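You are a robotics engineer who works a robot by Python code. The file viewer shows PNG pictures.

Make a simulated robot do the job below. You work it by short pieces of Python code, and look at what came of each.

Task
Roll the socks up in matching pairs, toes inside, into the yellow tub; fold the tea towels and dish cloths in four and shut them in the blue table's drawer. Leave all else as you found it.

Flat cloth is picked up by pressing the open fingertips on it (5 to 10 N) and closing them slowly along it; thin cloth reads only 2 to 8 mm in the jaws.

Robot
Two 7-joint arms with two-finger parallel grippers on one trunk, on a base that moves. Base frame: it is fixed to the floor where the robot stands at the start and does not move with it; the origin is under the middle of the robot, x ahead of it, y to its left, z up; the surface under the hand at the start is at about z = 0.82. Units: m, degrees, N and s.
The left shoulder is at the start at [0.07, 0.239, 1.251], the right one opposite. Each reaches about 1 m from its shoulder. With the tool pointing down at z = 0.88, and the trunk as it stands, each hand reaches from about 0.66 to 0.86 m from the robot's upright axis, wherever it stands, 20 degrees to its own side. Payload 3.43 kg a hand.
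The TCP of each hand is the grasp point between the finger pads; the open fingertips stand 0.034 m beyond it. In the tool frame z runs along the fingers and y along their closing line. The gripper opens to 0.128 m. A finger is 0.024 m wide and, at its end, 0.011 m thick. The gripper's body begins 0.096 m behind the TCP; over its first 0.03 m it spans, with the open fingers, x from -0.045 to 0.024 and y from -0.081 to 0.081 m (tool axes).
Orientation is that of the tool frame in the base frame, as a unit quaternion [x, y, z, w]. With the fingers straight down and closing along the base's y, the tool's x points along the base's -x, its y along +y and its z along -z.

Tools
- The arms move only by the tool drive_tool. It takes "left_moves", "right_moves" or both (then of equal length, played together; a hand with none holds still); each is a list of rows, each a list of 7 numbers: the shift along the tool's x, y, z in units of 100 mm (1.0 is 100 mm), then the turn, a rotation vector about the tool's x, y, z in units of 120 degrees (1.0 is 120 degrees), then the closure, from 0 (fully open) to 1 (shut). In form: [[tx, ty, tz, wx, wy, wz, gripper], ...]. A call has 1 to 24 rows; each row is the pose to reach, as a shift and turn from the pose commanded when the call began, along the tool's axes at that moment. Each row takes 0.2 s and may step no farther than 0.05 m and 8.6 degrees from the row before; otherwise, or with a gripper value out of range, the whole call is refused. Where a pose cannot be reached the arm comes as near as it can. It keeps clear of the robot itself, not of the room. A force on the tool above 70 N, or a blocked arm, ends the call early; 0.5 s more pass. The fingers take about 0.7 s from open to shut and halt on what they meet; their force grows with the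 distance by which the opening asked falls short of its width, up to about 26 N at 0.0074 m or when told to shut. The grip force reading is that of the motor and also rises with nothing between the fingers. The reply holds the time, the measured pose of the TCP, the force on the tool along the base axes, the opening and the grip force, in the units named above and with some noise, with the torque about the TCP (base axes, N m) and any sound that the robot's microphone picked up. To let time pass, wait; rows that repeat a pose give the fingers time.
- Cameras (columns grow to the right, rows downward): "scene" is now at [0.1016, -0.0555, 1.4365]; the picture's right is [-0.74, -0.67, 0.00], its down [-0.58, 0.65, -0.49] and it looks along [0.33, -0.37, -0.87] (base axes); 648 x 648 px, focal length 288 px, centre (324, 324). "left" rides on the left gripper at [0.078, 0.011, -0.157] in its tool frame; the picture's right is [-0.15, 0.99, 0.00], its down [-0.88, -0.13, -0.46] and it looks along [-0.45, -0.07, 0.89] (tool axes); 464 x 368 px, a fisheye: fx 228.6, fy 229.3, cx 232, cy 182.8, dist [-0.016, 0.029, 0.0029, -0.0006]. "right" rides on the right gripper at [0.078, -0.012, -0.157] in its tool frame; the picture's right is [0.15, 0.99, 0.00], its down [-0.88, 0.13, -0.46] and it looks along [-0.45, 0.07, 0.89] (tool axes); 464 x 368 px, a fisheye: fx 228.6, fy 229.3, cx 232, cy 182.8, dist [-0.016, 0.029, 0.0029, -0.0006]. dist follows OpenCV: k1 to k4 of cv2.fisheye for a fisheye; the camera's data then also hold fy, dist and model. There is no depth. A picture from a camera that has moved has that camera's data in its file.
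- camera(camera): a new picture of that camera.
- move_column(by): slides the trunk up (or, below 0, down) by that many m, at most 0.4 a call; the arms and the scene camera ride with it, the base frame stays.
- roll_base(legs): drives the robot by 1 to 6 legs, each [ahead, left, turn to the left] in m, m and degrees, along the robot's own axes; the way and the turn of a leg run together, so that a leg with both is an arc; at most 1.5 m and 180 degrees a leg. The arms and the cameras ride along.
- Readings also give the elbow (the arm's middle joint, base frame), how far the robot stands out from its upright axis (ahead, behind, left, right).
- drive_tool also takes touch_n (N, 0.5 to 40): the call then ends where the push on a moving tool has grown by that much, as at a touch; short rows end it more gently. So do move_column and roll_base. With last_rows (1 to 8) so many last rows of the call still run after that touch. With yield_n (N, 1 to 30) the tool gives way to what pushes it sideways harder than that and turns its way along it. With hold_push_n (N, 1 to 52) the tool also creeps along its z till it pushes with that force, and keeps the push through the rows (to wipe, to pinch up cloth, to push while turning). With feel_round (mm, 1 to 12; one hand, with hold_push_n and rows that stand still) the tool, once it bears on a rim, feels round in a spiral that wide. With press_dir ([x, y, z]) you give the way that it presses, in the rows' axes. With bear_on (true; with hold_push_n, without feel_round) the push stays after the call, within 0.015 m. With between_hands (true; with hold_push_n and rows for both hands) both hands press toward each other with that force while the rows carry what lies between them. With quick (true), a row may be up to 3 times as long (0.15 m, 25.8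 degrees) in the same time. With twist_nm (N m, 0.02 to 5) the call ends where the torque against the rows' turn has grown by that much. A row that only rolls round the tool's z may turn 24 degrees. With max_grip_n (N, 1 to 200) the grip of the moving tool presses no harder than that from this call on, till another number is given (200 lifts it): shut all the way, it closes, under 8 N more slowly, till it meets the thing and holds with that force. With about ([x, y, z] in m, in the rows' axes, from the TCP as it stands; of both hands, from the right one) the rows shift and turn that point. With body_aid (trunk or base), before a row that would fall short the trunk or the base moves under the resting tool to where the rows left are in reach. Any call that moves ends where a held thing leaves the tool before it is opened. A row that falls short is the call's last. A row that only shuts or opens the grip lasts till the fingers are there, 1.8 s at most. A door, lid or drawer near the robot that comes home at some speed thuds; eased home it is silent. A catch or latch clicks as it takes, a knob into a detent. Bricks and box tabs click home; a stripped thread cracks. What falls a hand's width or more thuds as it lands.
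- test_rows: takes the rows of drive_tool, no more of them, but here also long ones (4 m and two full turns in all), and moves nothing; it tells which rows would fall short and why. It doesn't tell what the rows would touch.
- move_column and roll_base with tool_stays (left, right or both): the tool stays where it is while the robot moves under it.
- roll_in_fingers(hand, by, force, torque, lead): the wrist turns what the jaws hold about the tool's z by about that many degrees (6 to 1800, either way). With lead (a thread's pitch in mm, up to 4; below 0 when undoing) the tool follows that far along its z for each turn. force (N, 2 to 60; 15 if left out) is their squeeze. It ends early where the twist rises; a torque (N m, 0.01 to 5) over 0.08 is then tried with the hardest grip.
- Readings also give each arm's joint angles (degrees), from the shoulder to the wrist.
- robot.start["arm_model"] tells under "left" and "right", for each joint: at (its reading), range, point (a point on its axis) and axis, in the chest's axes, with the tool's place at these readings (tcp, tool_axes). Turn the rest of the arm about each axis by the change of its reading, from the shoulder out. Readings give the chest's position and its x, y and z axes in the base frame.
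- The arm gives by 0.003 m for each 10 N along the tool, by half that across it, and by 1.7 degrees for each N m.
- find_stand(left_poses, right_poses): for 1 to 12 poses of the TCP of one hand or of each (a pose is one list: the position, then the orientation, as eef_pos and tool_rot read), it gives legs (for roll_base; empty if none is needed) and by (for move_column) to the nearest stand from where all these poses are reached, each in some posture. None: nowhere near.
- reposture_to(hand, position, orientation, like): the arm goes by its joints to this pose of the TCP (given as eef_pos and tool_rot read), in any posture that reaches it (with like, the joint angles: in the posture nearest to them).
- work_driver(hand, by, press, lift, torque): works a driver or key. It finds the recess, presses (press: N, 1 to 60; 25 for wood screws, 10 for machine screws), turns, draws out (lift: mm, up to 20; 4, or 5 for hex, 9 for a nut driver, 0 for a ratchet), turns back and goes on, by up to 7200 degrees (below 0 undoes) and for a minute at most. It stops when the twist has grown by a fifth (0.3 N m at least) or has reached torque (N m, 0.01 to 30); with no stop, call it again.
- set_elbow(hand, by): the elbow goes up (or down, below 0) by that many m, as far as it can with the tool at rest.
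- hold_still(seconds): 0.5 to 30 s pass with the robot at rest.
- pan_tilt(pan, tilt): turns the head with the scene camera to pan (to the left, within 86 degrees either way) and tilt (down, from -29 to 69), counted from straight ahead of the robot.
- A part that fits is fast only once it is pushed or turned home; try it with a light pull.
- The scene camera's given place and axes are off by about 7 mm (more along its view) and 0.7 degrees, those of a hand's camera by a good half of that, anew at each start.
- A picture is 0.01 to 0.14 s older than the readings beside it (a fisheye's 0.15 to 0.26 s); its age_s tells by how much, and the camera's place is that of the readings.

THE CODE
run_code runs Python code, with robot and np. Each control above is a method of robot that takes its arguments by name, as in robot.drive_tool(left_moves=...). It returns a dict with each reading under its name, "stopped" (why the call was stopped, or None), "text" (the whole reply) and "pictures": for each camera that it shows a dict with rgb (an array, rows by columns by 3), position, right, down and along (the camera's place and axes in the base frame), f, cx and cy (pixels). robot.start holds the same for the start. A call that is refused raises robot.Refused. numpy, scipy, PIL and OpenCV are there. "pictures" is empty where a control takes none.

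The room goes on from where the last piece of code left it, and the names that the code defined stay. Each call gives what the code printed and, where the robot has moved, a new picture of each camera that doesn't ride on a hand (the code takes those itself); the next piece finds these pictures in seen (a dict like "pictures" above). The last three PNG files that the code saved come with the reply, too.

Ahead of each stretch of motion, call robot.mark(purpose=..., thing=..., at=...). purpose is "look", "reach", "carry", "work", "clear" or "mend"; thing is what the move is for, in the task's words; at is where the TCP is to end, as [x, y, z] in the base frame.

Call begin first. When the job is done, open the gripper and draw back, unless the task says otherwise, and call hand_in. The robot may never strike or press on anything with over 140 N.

Request:
begin()

```text
The code runs in /workdir/runs/start0.
time_s: 0.0
left_eef_pos: [0.5721, -0.0841, 0.8848]
left_tool_rot: [0.0, 1.0, 0.0, 0.0]
left_ft_force: [0.0, 0.0, 0.0]
left_wrist_torque: [0.0, 0.0, 0.0]
left_opening: 0.1281
left_grasp_force: 0.0
left_joint angles: [66.7, 4.2, -77.4, 86.1, 65.7, -98.2, 77.5]
left_elbow: [0.467, 0.239, 1.087]
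right_eef_pos: [0.312, -0.4182, 0.9238]
right_tool_rot: [0.0, 1.0, 0.001, -0.002]
right_ft_force: [0.0, 0.0, 0.0]
right_wrist_torque: [0.0, 0.0, 0.0]
right_opening: 0.1281
right_grasp_force: 0.2
right_joint angles: [5.4, 91.1, -26.4, 144.1, -106.7, 77.0, -124.2]
right_elbow: [0.1, -0.668, 1.247]
trunk travel left (down, up): [-0.731, 0.209]
robot x, y, heading: [0.0026, 0.0008, 0.3]
stands out: [0.62, 0.3, 0.31, 0.74]
chest position: [0.0039, -0.0027, 1.2503]
chest axes: [[1.0, 0.0, -0.0032], [0.0, 1.0, 0.0021], [0.0032, -0.0021, 1.0]]
head pan, tilt: [-48.1, 60.2]
at 0 s; pictures: scene
```

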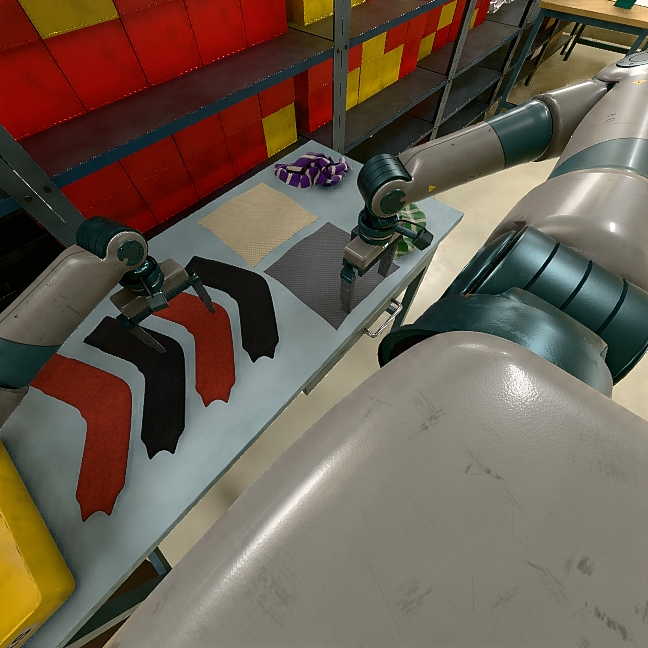

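```python
import numpy as np, json
from PIL import Image
print(robot.start.keys())
for k,v in robot.start.items():
    if k not in ('pictures',): print(k, v)
p=robot.start['pictures']['scene']
print({k:v for k,v in p.items() if k!='rgb'})
Image.fromarray(p['rgb']).resize((1296,1296),Image.LANCZOS).save('s0.png')
for c in ('left','right'):
    r=robot.camera(camera=c)
    q=r['pictures'][c]
    print({k:v for k,v in q.items() if k!='rgb'})
    Image.fromarray(q['rgb']).resize((928,736),Image.LANCZOS).save(c+'0.png')
```

```text
dict_keys(['stopped', 'text', 'time_s', 'left_eef_pos', 'left_tool_rot', 'left_ft_force', 'left_wrist_torque', 'left_opening', 'left_grasp_force', 'left_joint angles', 'left_elbow', 'right_eef_pos', 'right_tool_rot', 'right_ft_force', 'right_wrist_torque', 'right_opening', 'right_grasp_force', 'right_joint angles', 'right_elbow', 'trunk travel left (down, up)', 'robot x, y, heading', 'stands out', 'chest position', 'chest axes', 'head pan, tilt', 'pictures', 'arm_model'])
stopped None
text time_s: 0.0
left_eef_pos: [0.5721, -0.0841, 0.8848]
left_tool_rot: [0.0, 1.0, 0.0, 0.0]
left_ft_force: [0.0, 0.0, 0.0]
left_wrist_torque: [0.0, 0.0, 0.0]
left_opening: 0.1281
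left_grasp_force: 0.0
left_joint angles: [66.7, 4.2, -77.4, 86.1, 65.7, -98.2, 77.5]
left_elbow: [0.467, 0.239, 1.087]
right_eef_pos: [0.312, -0.4182, 0.9238]
right_tool_rot: [0.0, 1.0, 0.001, -0.002]
right_ft_force: [0.0, 0.0, 0.0]
right_wrist_torque: [0.0, 0.0, 0.0]
right_opening: 0.1281
right_grasp_force: 0.2
right_joint angles: [5.4, 91.1, -26.4, 144.1, -106.7, 77.0, -124.2]
right_elbow: [0.1, -0.668, 1.247]
trunk travel left (down, up): [-0.731, 0.209]
robot x, y, heading: [0.0026, 0.0008, 0.3]
stands out: [0.62, 0.3, 0.31, 0.74]
chest position: [0.0039, -0.0027, 1.2503]
chest axes: [[1.0, 0.0, -0.0032], [0.0, 1.0, 0.0021], [0.0032, -0.0021, 1.0]]
head pan, tilt: [-48.1, 60.2]
time_s 0.0
left_eef_pos [0.5721, -0.0841, 0.8848]
left_tool_rot [0.0, 1.0, 0.0, 0.0]
left_ft_force [0.0, 0.0, 0.0]
left_wrist_torque [0.0, 0.0, 0.0]
left_opening 0.1281
left_grasp_force 0.0
left_joint angles [66.7, 4.2, -77.4, 86.1, 65.7, -98.2, 77.5]
left_elbow [0.467, 0.239, 1.087]
right_eef_pos [0.312, -0.4182, 0.9238]
right_tool_rot [0.0, 1.0, 0.001, -0.002]
right_ft_force [0.0, 0.0, 0.0]
right_wrist_torque [0.0, 0.0, 0.0]
right_opening 0.1281
right_grasp_force 0.2
right_joint angles [5.4, 91.1, -26.4, 144.1, -106.7, 77.0, -124.2]
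right_elbow [0.1, -0.668, 1.247]
trunk travel left (down, up) [-0.731, 0.209]
robot x, y, heading [0.0026, 0.0008, 0.3]
stands out [0.62, 0.3, 0.31, 0.74]
chest position [0.0039, -0.0027, 1.2503]
chest axes [[1.0, 0.0, -0.0032], [0.0, 1.0, 0.0021], [0.0032, -0.0021, 1.0]]
head pan, tilt [-48.1, 60.2]
arm_model {'left': {'at': [66.7, 4.17, -77.38, 86.12, 65.68, -98.23, 77.51], 'range': [[-66.0, 170.0], [-23.0, 147.0], [-147.0, 147.0], [2.0, 144.0], [-164.0, 164.0], [-115.0, 115.0], [-172.0, 172.0]], 'point': [[0.066, 0.1659, 0.0002], [0.066, 0.2421, 0.0001], [0.1839, 0.2513, -0.0503], [0.4639, 0.2412, -0.162], [0.5164, 0.1416, -0.1592], [0.5651, -0.0794, -0.1253], [0.5654, -0.0797, -0.1803]], 'axis': [[0.0, -1.0, 0.0021], [0.3926, 0.0019, 0.9197], [-0.9173, -0.0719, 0.3917], [-0.3685, -0.2198, -0.9033], [-0.2128, 0.9658, -0.1483], [-0.9764, -0.2159, -0.0051], [-0.0061, 0.004, 1.0]], 'slides': [False, False, False, False, False, False, False], 'tcp': [0.5665, -0.0804, -0.3613], 'tool_axes': [[-1.0, 0.0003, -0.0061], [0.0003, 1.0, -0.004], [0.0061, -0.004, -1.0]]}, 'right': {'at': [5.37, 91.06, -26.39, 144.14, -106.71, 76.99, -124.21], 'range': [[-66.0, 170.0], [-23.0, 147.0], [-147.0, 147.0], [2.0, 144.0], [-164.0, 164.0], [-115.0, 115.0], [-172.0, 172.0]], 'point': [[0.066, -0.1606, 0.0009], [0.066, -0.2368, 0.0011], [0.0658, -0.3653, 0.0037], [0.0958, -0.6654, -0.0017], [0.1796, -0.598, -0.035], [0.3052, -0.4138, -0.0864], [0.3054, -0.4139, -0.1414]], 'axis': [[0.0, -1.0, 0.0021], [-0.9953, -0.0002, -0.0968], [-0.0018, -0.9998, 0.0205], [0.3556, 0.0186, 0.9345], [0.5489, 0.805, -0.2249], [-0.8267, 0.5626, -0.0042], [0.0036, -0.0021, -1.0]], 'slides': [False, False, False, False, False, False, False], 'tcp': [0.3061, -0.4143, -0.3224], 'tool_axes': [[-1.0, 0.0005, -0.0036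], [0.0005, 1.0, -0.0021], [0.0036, -0.0021, -1.0]]}}
{'position': array([ 0.1016, -0.0555,  1.4365]), 'right': array([-0.7439, -0.6682,  0.0009]), 'down': array([-0.5814,  0.6465, -0.494 ]), 'along': array([ 0.3295, -0.368 , -0.8695]), 'f': 288.1, 'cx': 324.0, 'cy': 324.0, 'age_s': 0.047}
{'position': array([ 0.4943, -0.0719,  1.0418]), 'right': array([ 0.1469,  0.9892, -0.0012]), 'down': array([ 0.8811, -0.1303,  0.4547]), 'along': array([ 0.4496, -0.0678, -0.8907]), 'f': 228.6, 'cx': 232.0, 'cy': 182.8, 'fy': 229.3, 'dist': array([-0.016 ,  0.029 ,  0.0029, -0.0006]), 'model': 'fisheye', 'age_s': 0.243}
{'position': array([ 0.2349, -0.4306,  1.0807]), 'right': array([-0.1457,  0.9893,  0.0014]), 'down': array([0.8824, 0.1293, 0.4523]), 'along': array([ 0.4473,  0.0671, -0.8919]), 'f': 228.6, 'cx': 232.0, 'cy': 182.8, 'fy': 229.3, 'dist': array([-0.016 ,  0.029 ,  0.0029, -0.0006]), 'model': 'fisheye', 'age_s': 0.189}
at 0 s; pictures: s0.png, left0.png, right0.png
```

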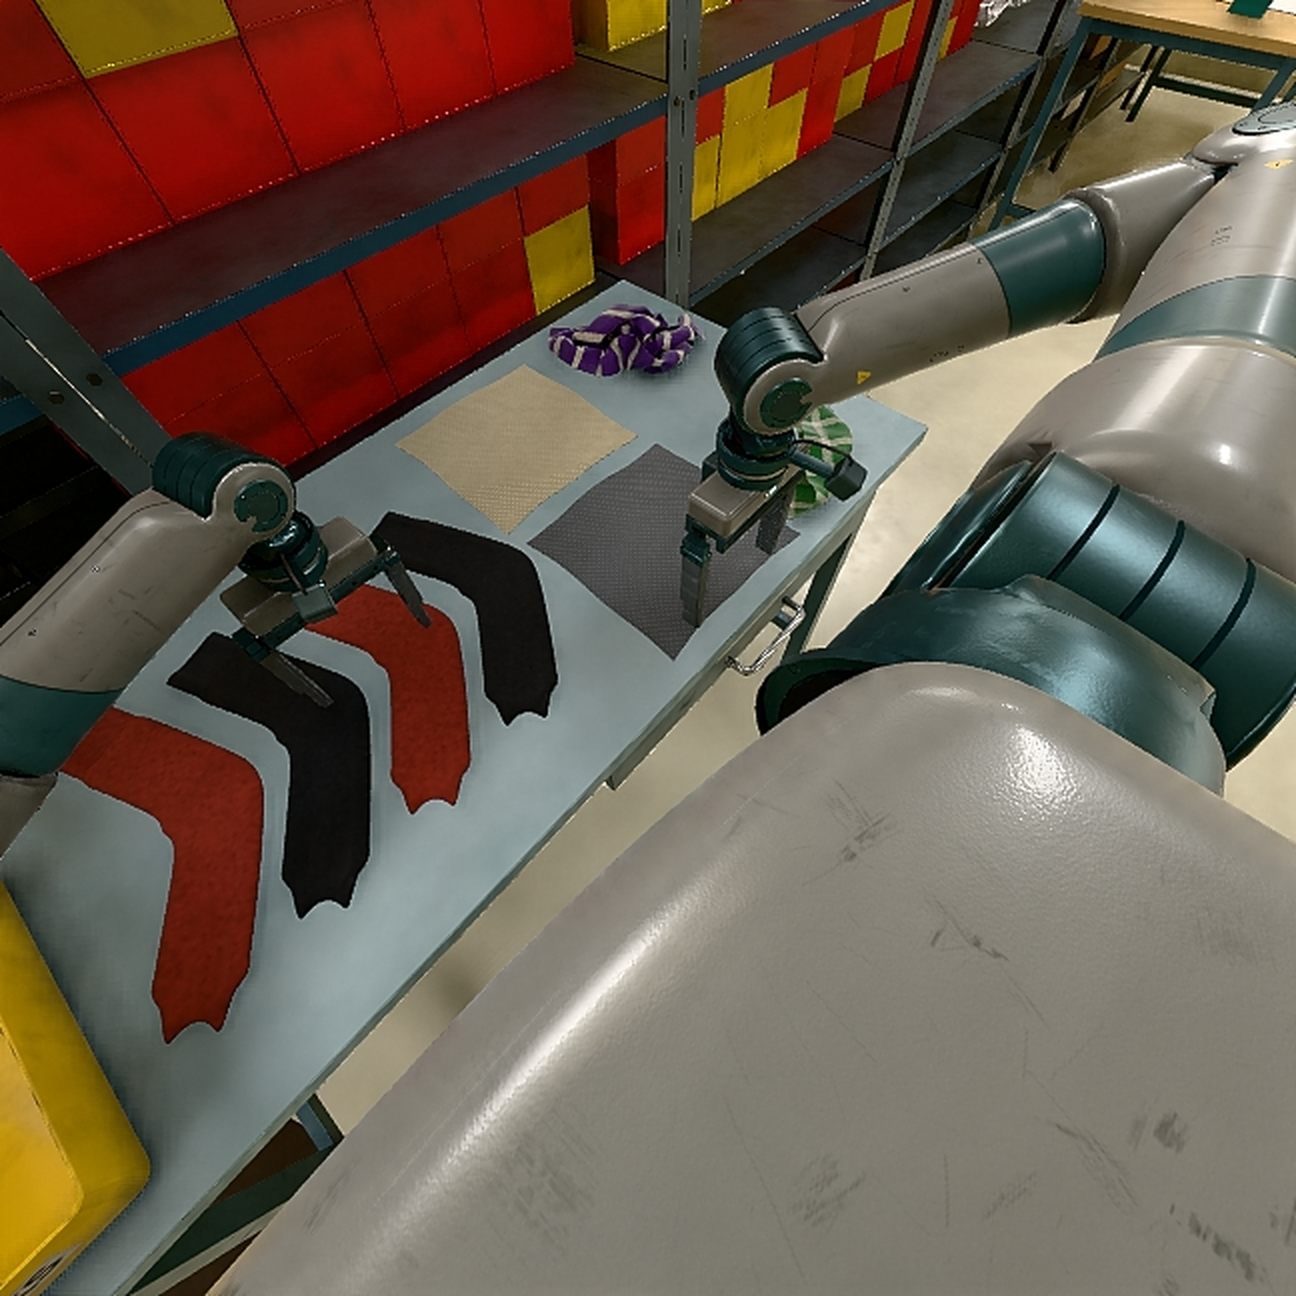

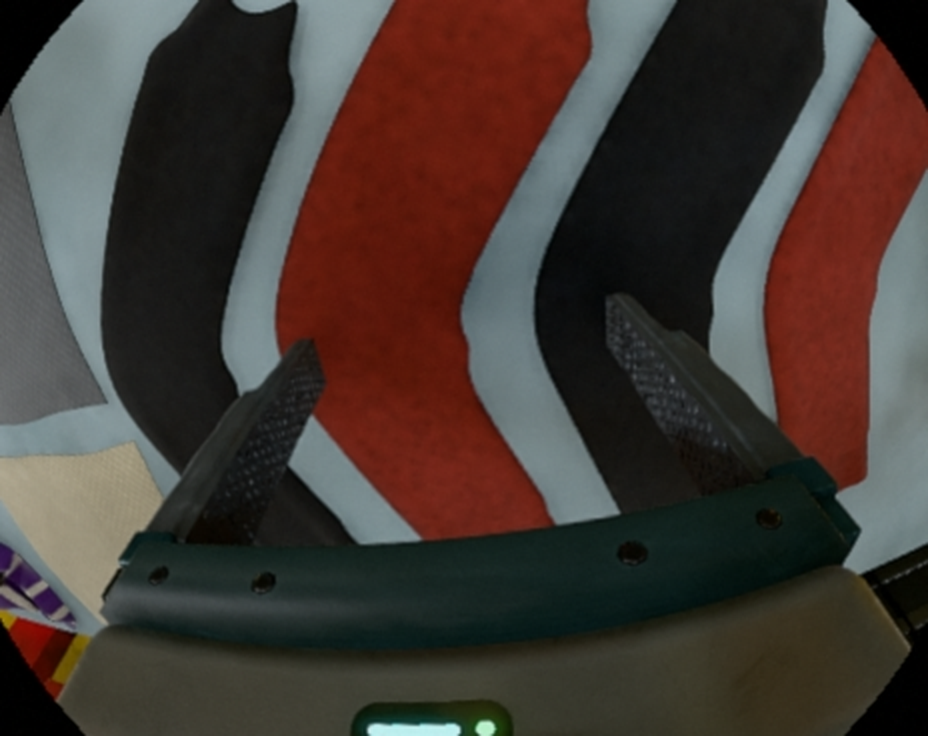

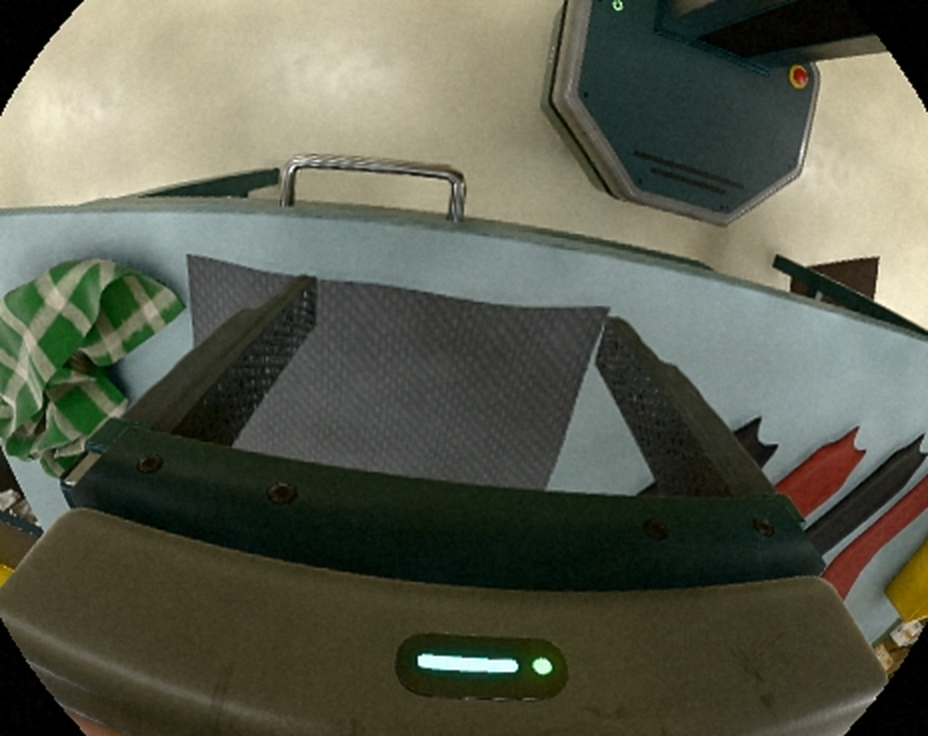

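```python
import cv2, time
from scipy.spatial.transform import Rotation as Rot
from PIL import ImageDraw
def proj(cam,P):
    P=np.asarray(P,float); d=P-cam['position']
    x=d@cam['right']; y=d@cam['down']; z=d@cam['along']
    if cam.get('model')=='fisheye':
        r=np.hypot(x,y); th=np.arctan2(r,z); k=cam['dist']
        thd=th*(1+k[0]*th**2+k[1]*th**4+k[2]*th**6+k[3]*th**8)
        s=thd/np.maximum(r,1e-9)
        u=cam['f']*x*s+cam['cx']; v=cam['fy']*y*s+cam['cy']
        bad=th>1.35
    else:
        u=cam['f']*x/z+cam['cx']; v=cam['f']*y/z+cam['cy']; bad=z<=0.01
    u=np.where(bad,-1e4,u); v=np.where(bad,-1e4,v)
    return np.stack([u,v],-1)
def ray(cam,u,v):
    if cam.get('model')=='fisheye':
        a=(u-cam['cx'])/cam['f']; b=(v-cam['cy'])/cam['fy']; thd=np.hypot(a,b); th=thd; k=cam['dist']
        for _ in range(20):
            th=thd/(1+k[0]*th**2+k[1]*th**4+k[2]*th**6+k[3]*th**8)
        s=np.sin(th)/max(thd,1e-9); d=a*s*cam['right']+b*s*cam['down']+np.cos(th)*cam['along']
    else:
        d=(u-cam['cx'])/cam['f']*cam['right']+(v-cam['cy'])/cam['f']*cam['down']+cam['along']
    return d/np.linalg.norm(d)
def onz(cam,u,v,z=0.82):
    d=ray(cam,u,v); t=(z-cam['position'][2])/d[2]; return cam['position']+t*d
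def ortho(cam,x0,x1,y0,y1,z=0.82,res=0.001,grid=0.05,gain=1.0,name=None,pts=None):
    # picture: up = +x, left = +y
    H=int(round((x1-x0)/res)); W=int(round((y1-y0)/res))
    X=x1-(np.arange(H)+.5)*res; Y=y1-(np.arange(W)+.5)*res
    XX,YY=np.meshgrid(X,Y,indexing='ij')
    uv=proj(cam,np.stack([XX,YY,np.full_like(XX,z)],-1)).astype(np.float32)
    im=cv2.remap(np.ascontiguousarray(cam['rgb']),uv[...,0]-0.5,uv[...,1]-0.5,cv2.INTER_CUBIC)
    if gain!=1: im=(255*(im/255.)**(1/gain)).astype(np.uint8)
    raw=im.copy()
    I=Image.fromarray(im); D=ImageDraw.Draw(I,'RGBA')
    if grid:
        for gx in np.arange(np.ceil(x0/grid)*grid,x1,grid):
            r=(x1-gx)/res; D.line([(0,r),(W,r)],fill=(255,255,0,70)); D.text((2,r-11),'%.2f'%gx,fill=(255,255,0,255))
        for gy in np.arange(np.ceil(y0/grid)*grid,y1,grid):
            c=(y1-gy)/res; D.line([(c,0),(c,H)],fill=(255,255,0,70)); D.text((c+2,2),'%.2f'%gy,fill=(255,255,0,255))
    if pts is not None:
        for q in pts:
            c=(y1-q[1])/res; r=(x1-q[0])/res; D.ellipse([c-3,r-3,c+3,r+3],outline=(0,255,255,255))
    if name: I.save(name)
    return raw
def save(cam,name,s=2,gain=1.0,crop=None):
    im=cam['rgb']
    if gain!=1: im=(255*(im/255.)**(1/gain)).astype(np.uint8)
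    I=Image.fromarray(im)
    if crop: I=I.crop(crop)
    I.resize((int(I.width*s),int(I.height*s)),Image.LANCZOS).save(name)
def cam(c): return robot.camera(camera=c)['pictures'][c]
S0=robot.start['pictures']['scene']; L0=cam('left'); R0=cam('right')
ortho(S0,0.15,1.0,-1.15,0.55,res=0.0012,name='o.png');
ortho(L0,0.3,0.9,-0.5,0.3,res=0.001,name='ol.png');
ortho(R0,0.15,0.7,-0.9,0.0,res=0.001,name='or.png');
```

```text
at 0 s; pictures: o.png, ol.png, or.png
```

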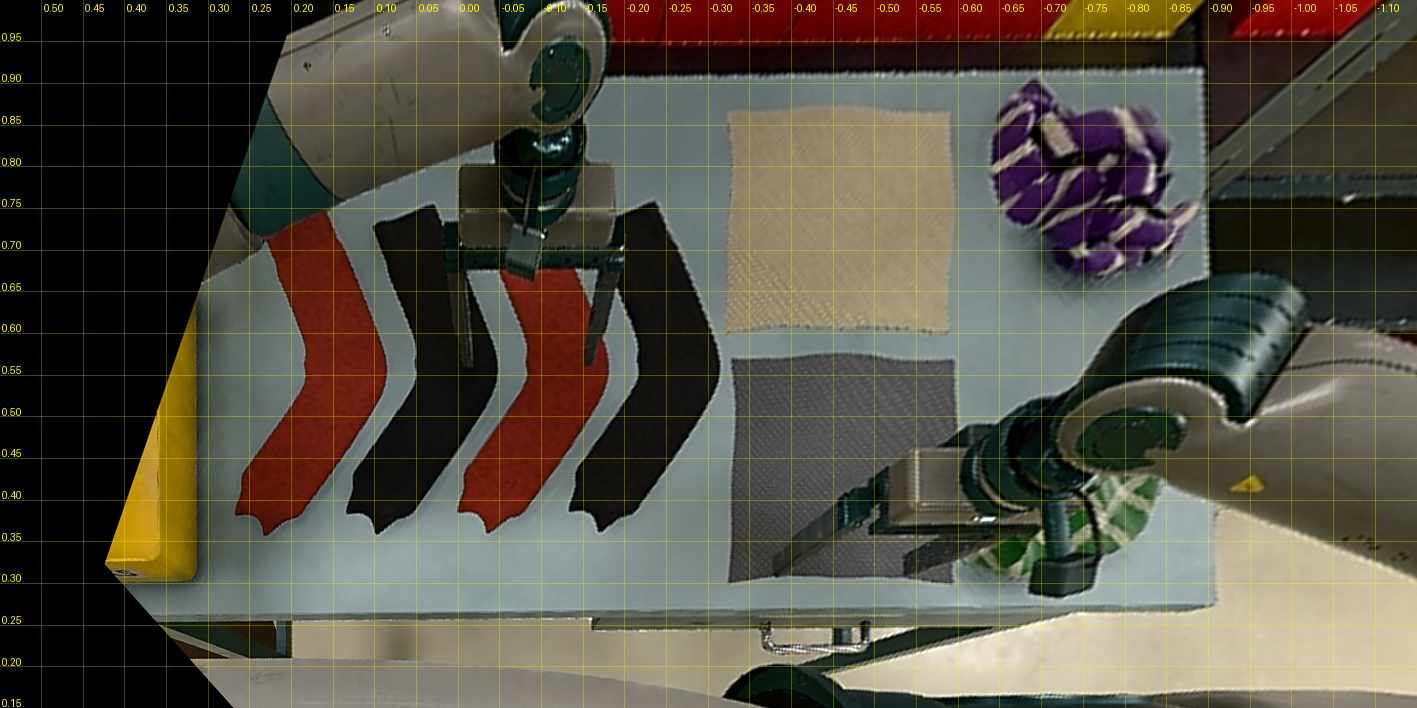

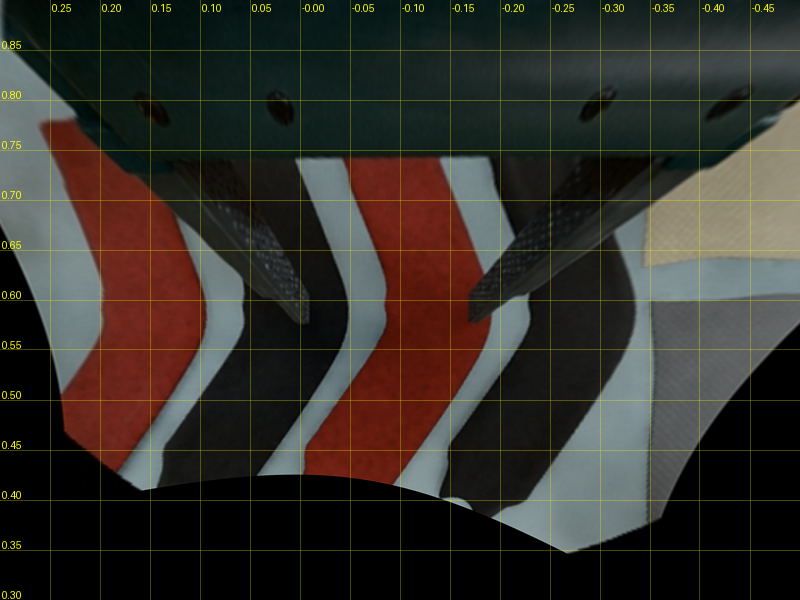

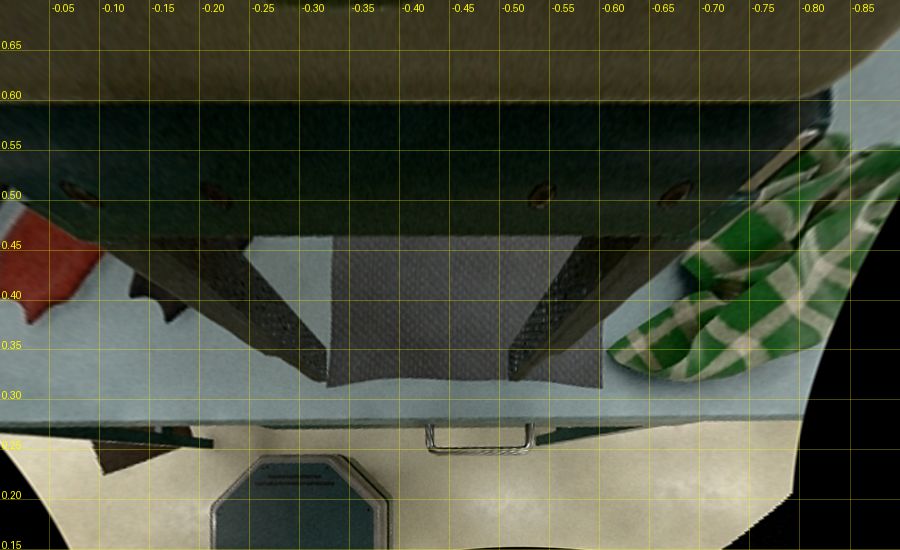

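```python
robot.mark(purpose="look", thing="yellow tub", at=[0.5,0.45,0.85])
r=robot.pan_tilt(pan=25,tilt=52)
print(r['text'])
S1=cam('scene'); save(S1,'s1.png')
ortho(S1,0.15,1.0,-0.6,1.1,res=0.0012,name='o.png');
```

```text
time_s: 1.9
left_eef_pos: [0.5725, -0.0844, 0.8847]
left_tool_rot: [0.0, 1.0, 0.001, -0.001]
left_ft_force: [0.1, 0.0, 0.1]
left_wrist_torque: [0.01, 0.01, 0.0]
left_opening: 0.1281
left_grasp_force: 0.1
left_joint angles: [66.7, 4.1, -77.4, 85.9, 65.7, -98.3, 77.4]
left_elbow: [0.467, 0.238, 1.088]
right_eef_pos: [0.3124, -0.4183, 0.9237]
right_tool_rot: [0.0, 1.0, 0.002, -0.002]
right_ft_force: [0.0, -0.2, 0.3]
right_wrist_torque: [0.05, -0.01, 0.0]
right_opening: 0.1281
right_grasp_force: 0.0
right_joint angles: [5.4, 91.0, -26.3, 144.0, -106.6, 77.0, -124.4]
right_elbow: [0.1, -0.668, 1.246]
trunk travel left (down, up): [-0.731, 0.209]
robot x, y, heading: [0.0026, 0.0008, 0.3]
stands out: [0.62, 0.3, 0.31, 0.74]
chest position: [0.004, -0.0026, 1.2503]
chest axes: [[1.0, 0.0, -0.0032], [0.0, 1.0, 0.0021], [0.0032, -0.0021, 1.0]]
head pan, tilt: [25.0, 52.1]
at 2 s; pictures: scene, s1.png, o.png
```

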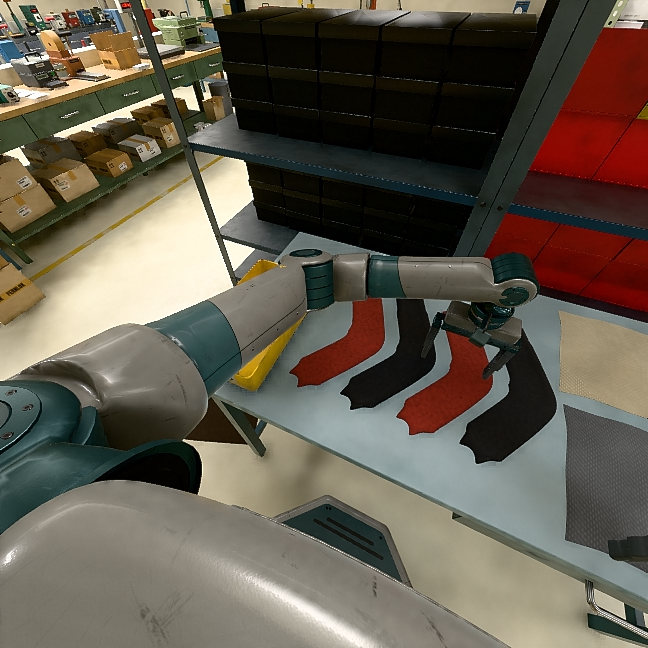

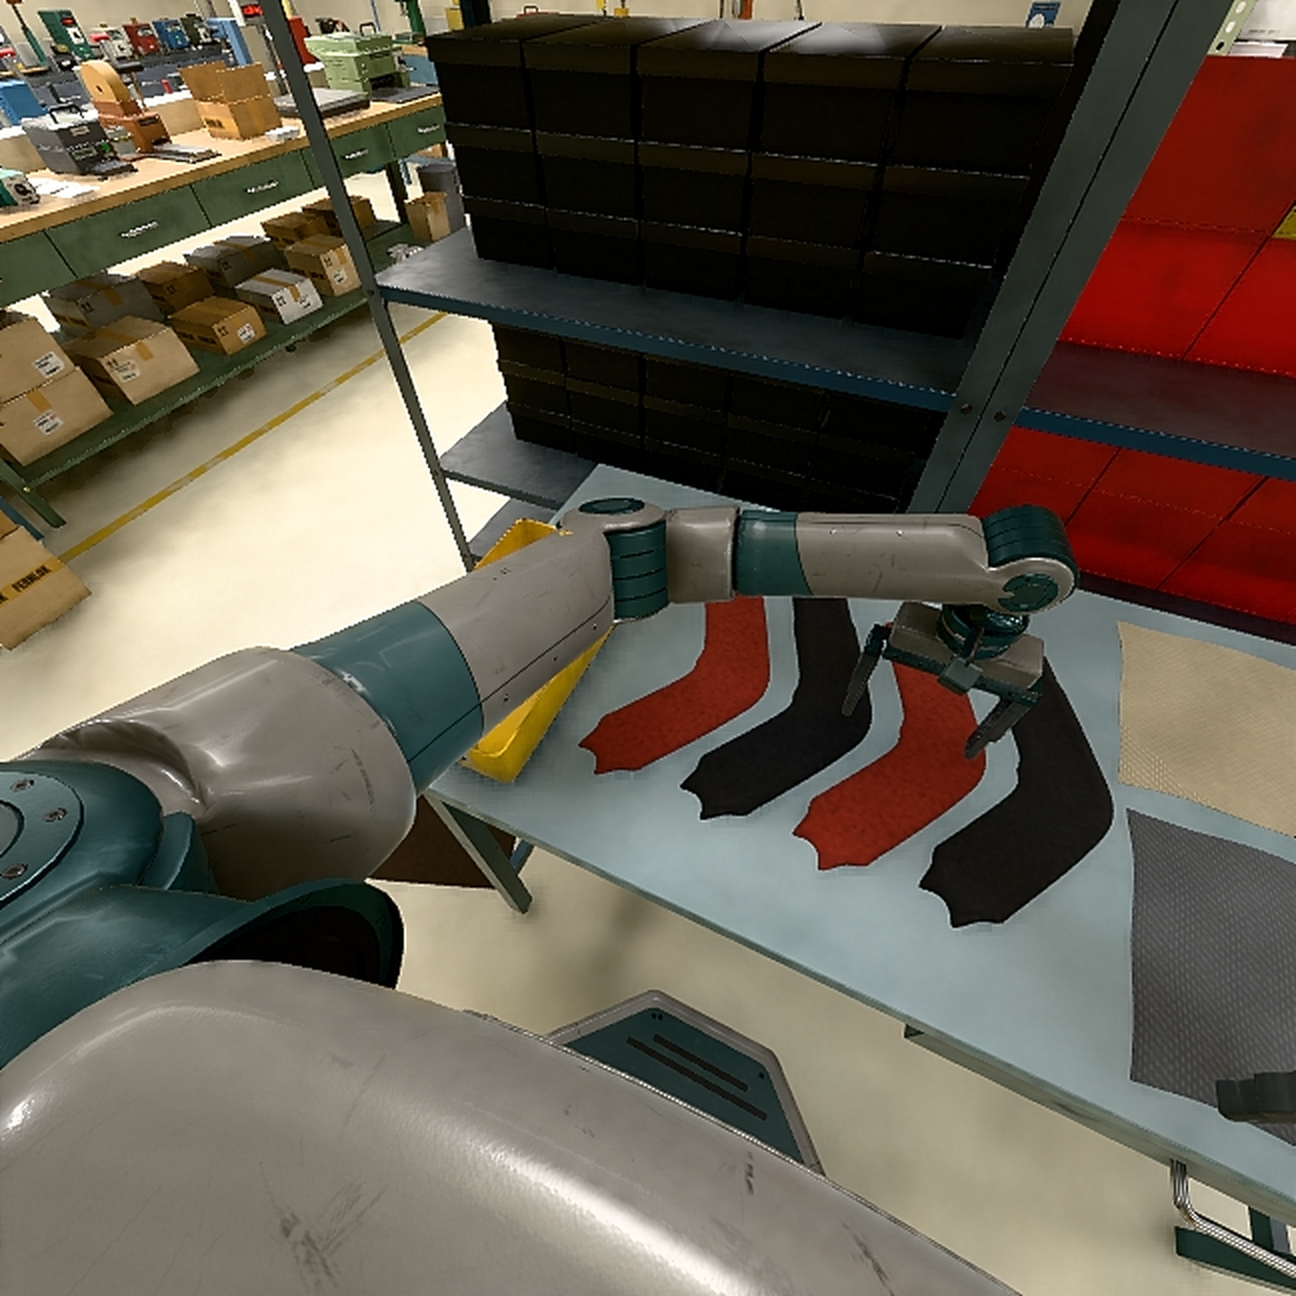

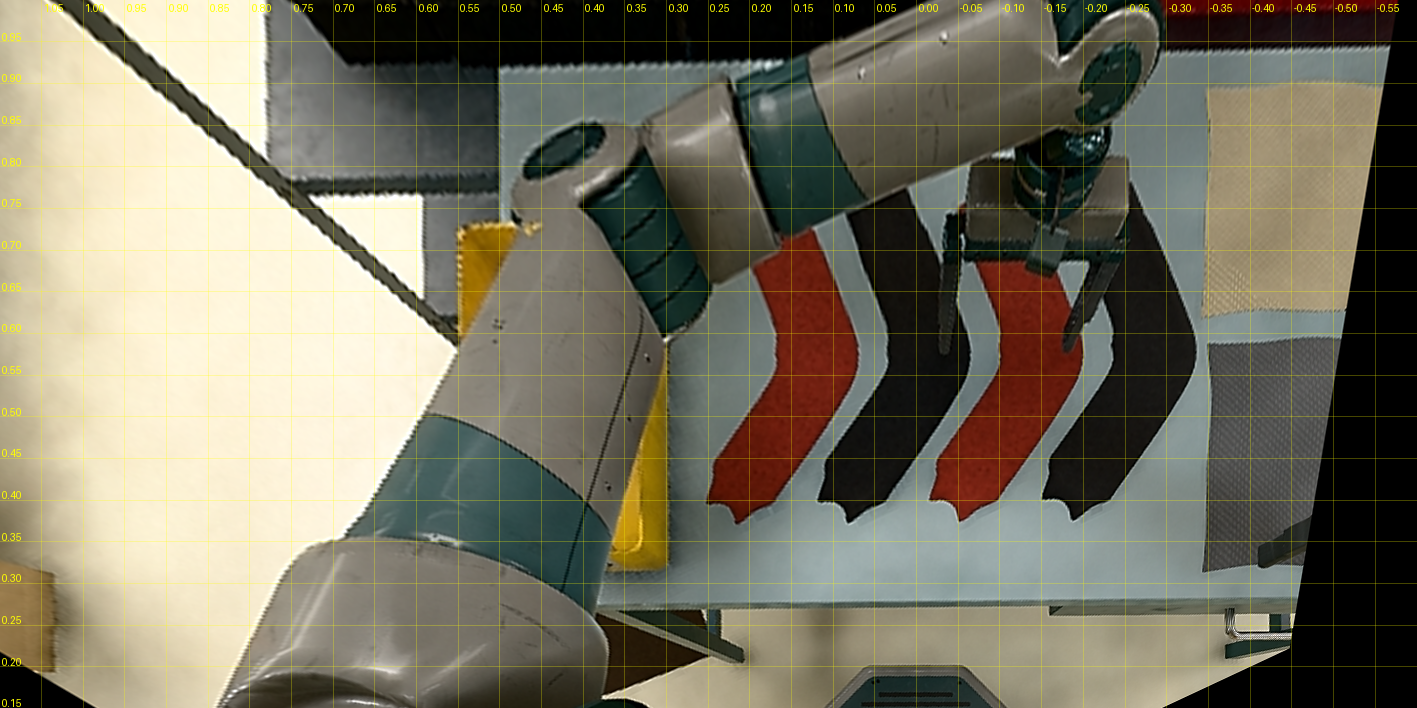

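```python
def zoom(cam,u0,v0,u1,v1,name,s=6,gain=1.0,step=10,pts=None):
    im=cam['rgb']
    if gain!=1: im=(255*(im/255.)**(1/gain)).astype(np.uint8)
    I=Image.fromarray(im).crop((u0,v0,u1,v1)).resize((int((u1-u0)*s),int((v1-v0)*s)),Image.BICUBIC)
    D=ImageDraw.Draw(I,'RGBA')
    if step:
        for u in range(int(np.ceil(u0/step)*step),u1,step):
            D.line([((u-u0)*s,0),((u-u0)*s,I.height)],fill=(255,255,0,45)); D.text(((u-u0)*s+2,2),str(u),fill=(255,255,0,255))
        for v in range(int(np.ceil(v0/step)*step),v1,step):
            D.line([(0,(v-v0)*s),(I.width,(v-v0)*s)],fill=(255,255,0,45)); D.text((2,(v-v0)*s+2),str(v),fill=(255,255,0,255))
    if pts is not None:
        for q in pts:
            c=(q[0]-u0)*s; r=(q[1]-v0)*s; D.ellipse([c-4,r-4,c+4,r+4],outline=(0,255,255,255))
    I.save(name)
def tips(r,h,op=None):
    p=np.array(r[h+'_eef_pos']); R=Rot.from_quat(r[h+'_tool_rot']).as_matrix(); o=r[h+'_opening'] if op is None else op
    return np.array([p+R@np.array([sx*0.006,sy*(o/2+0.004),0.034]) for sy in(-1,1) for sx in (-1,1)])
T=np.vstack([tips(robot.start,'left'),tips(robot.start,'right')])
zoom(S0,60,240,300,540,'a.png',s=4,gain=1.4,pts=proj(S0,T))
zoom(S0,190,130,480,360,'b.png',s=4,gain=1.4,pts=proj(S0,T))
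zoom(S1,270,280,648,600,'c.png',s=3.5,gain=1.4,pts=proj(S1,T))
```

```text
at 2 s; pictures: a.png, b.png, c.png
```

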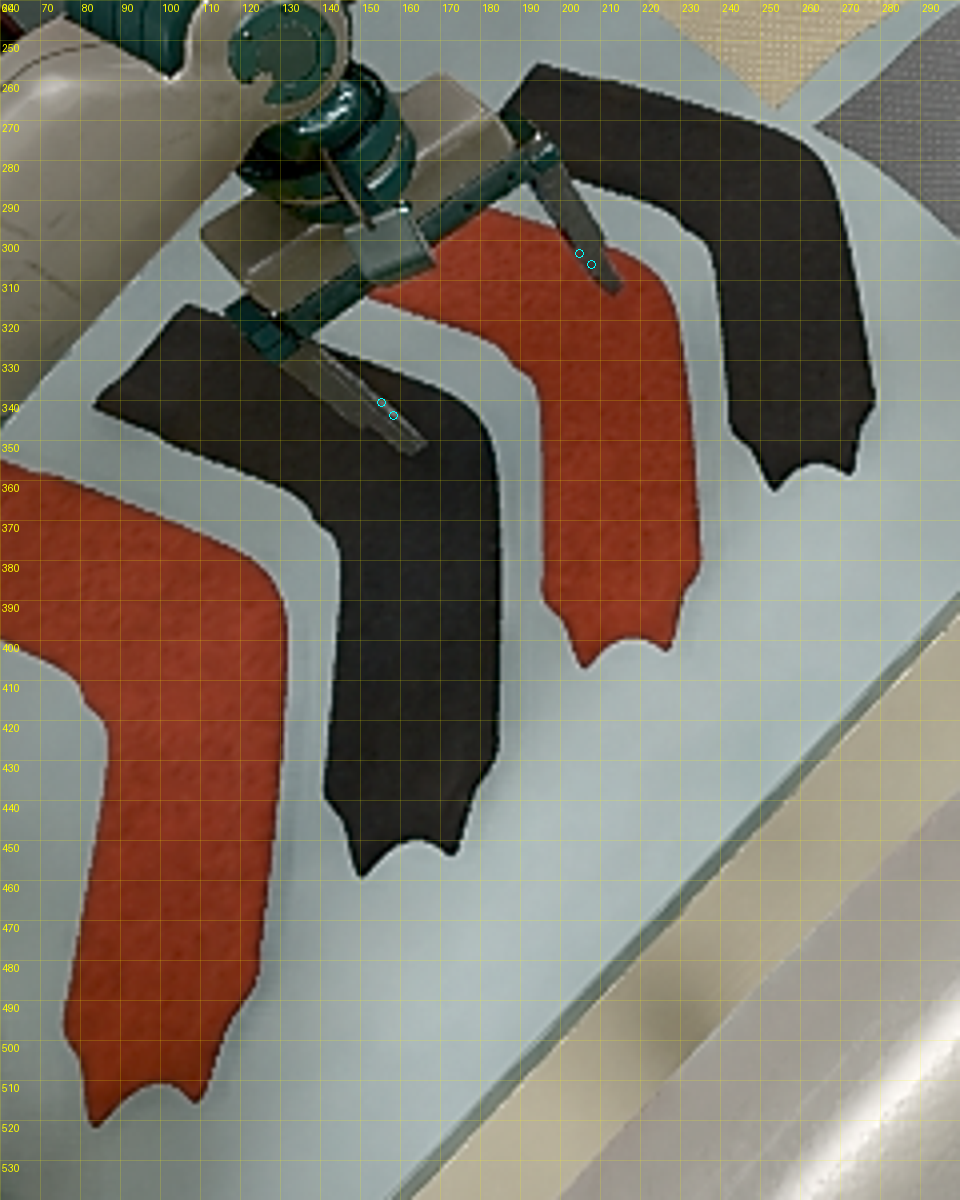

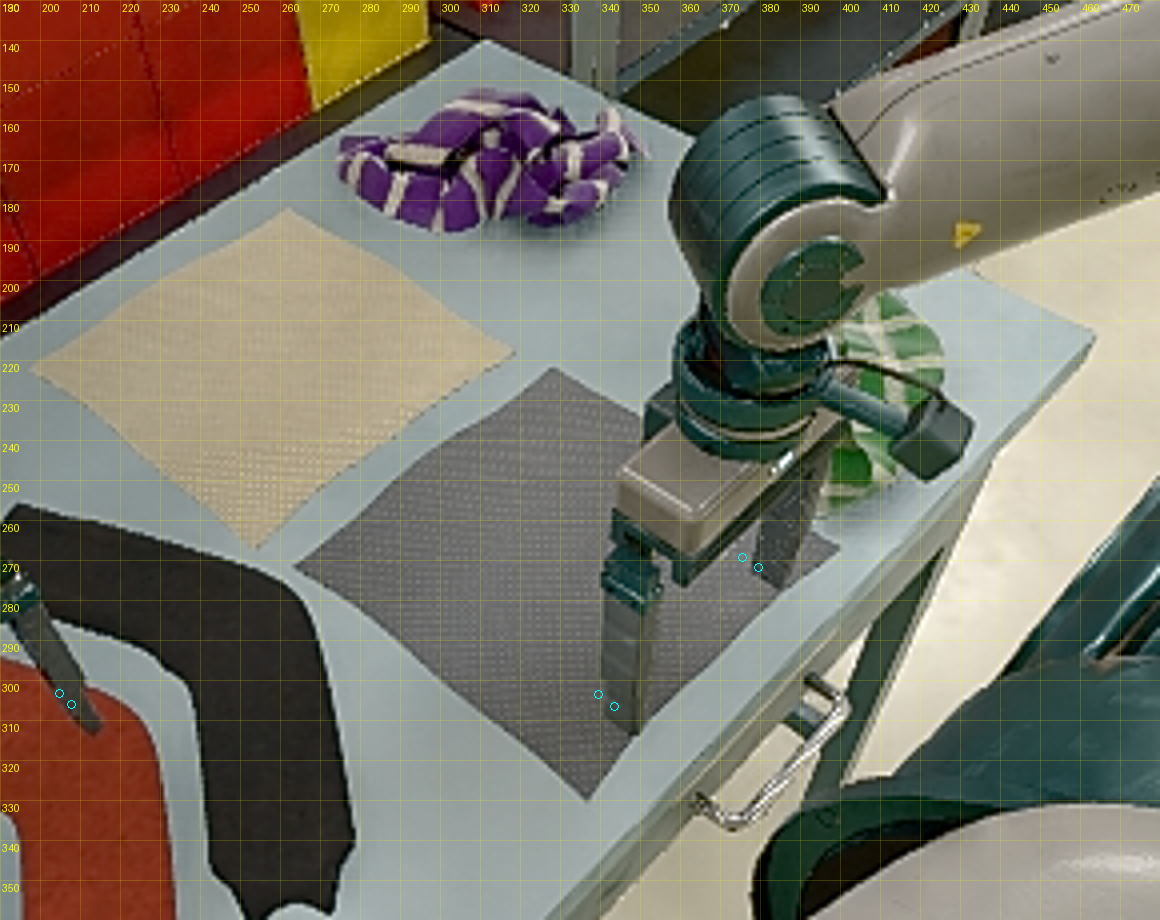

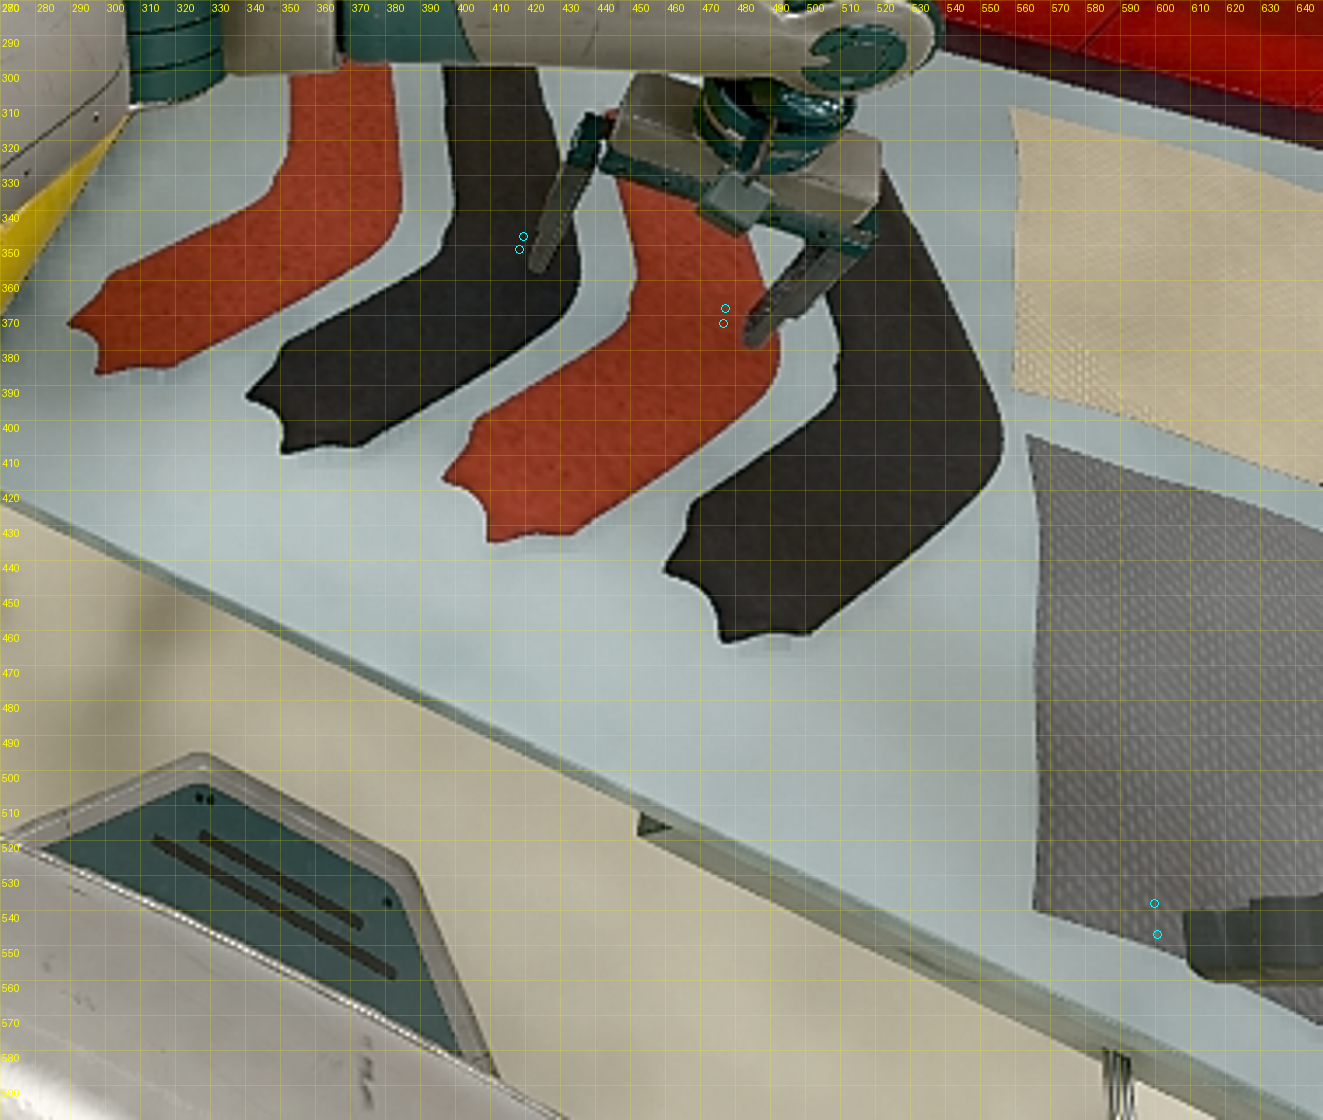

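```python
zoom(L0,0,0,464,300,'a.png',s=3,gain=1.6,pts=proj(L0,T))
zoom(R0,0,60,464,300,'b.png',s=3,gain=1.6,pts=proj(R0,T))
```

```text
at 2 s; pictures: a.png, b.png
```

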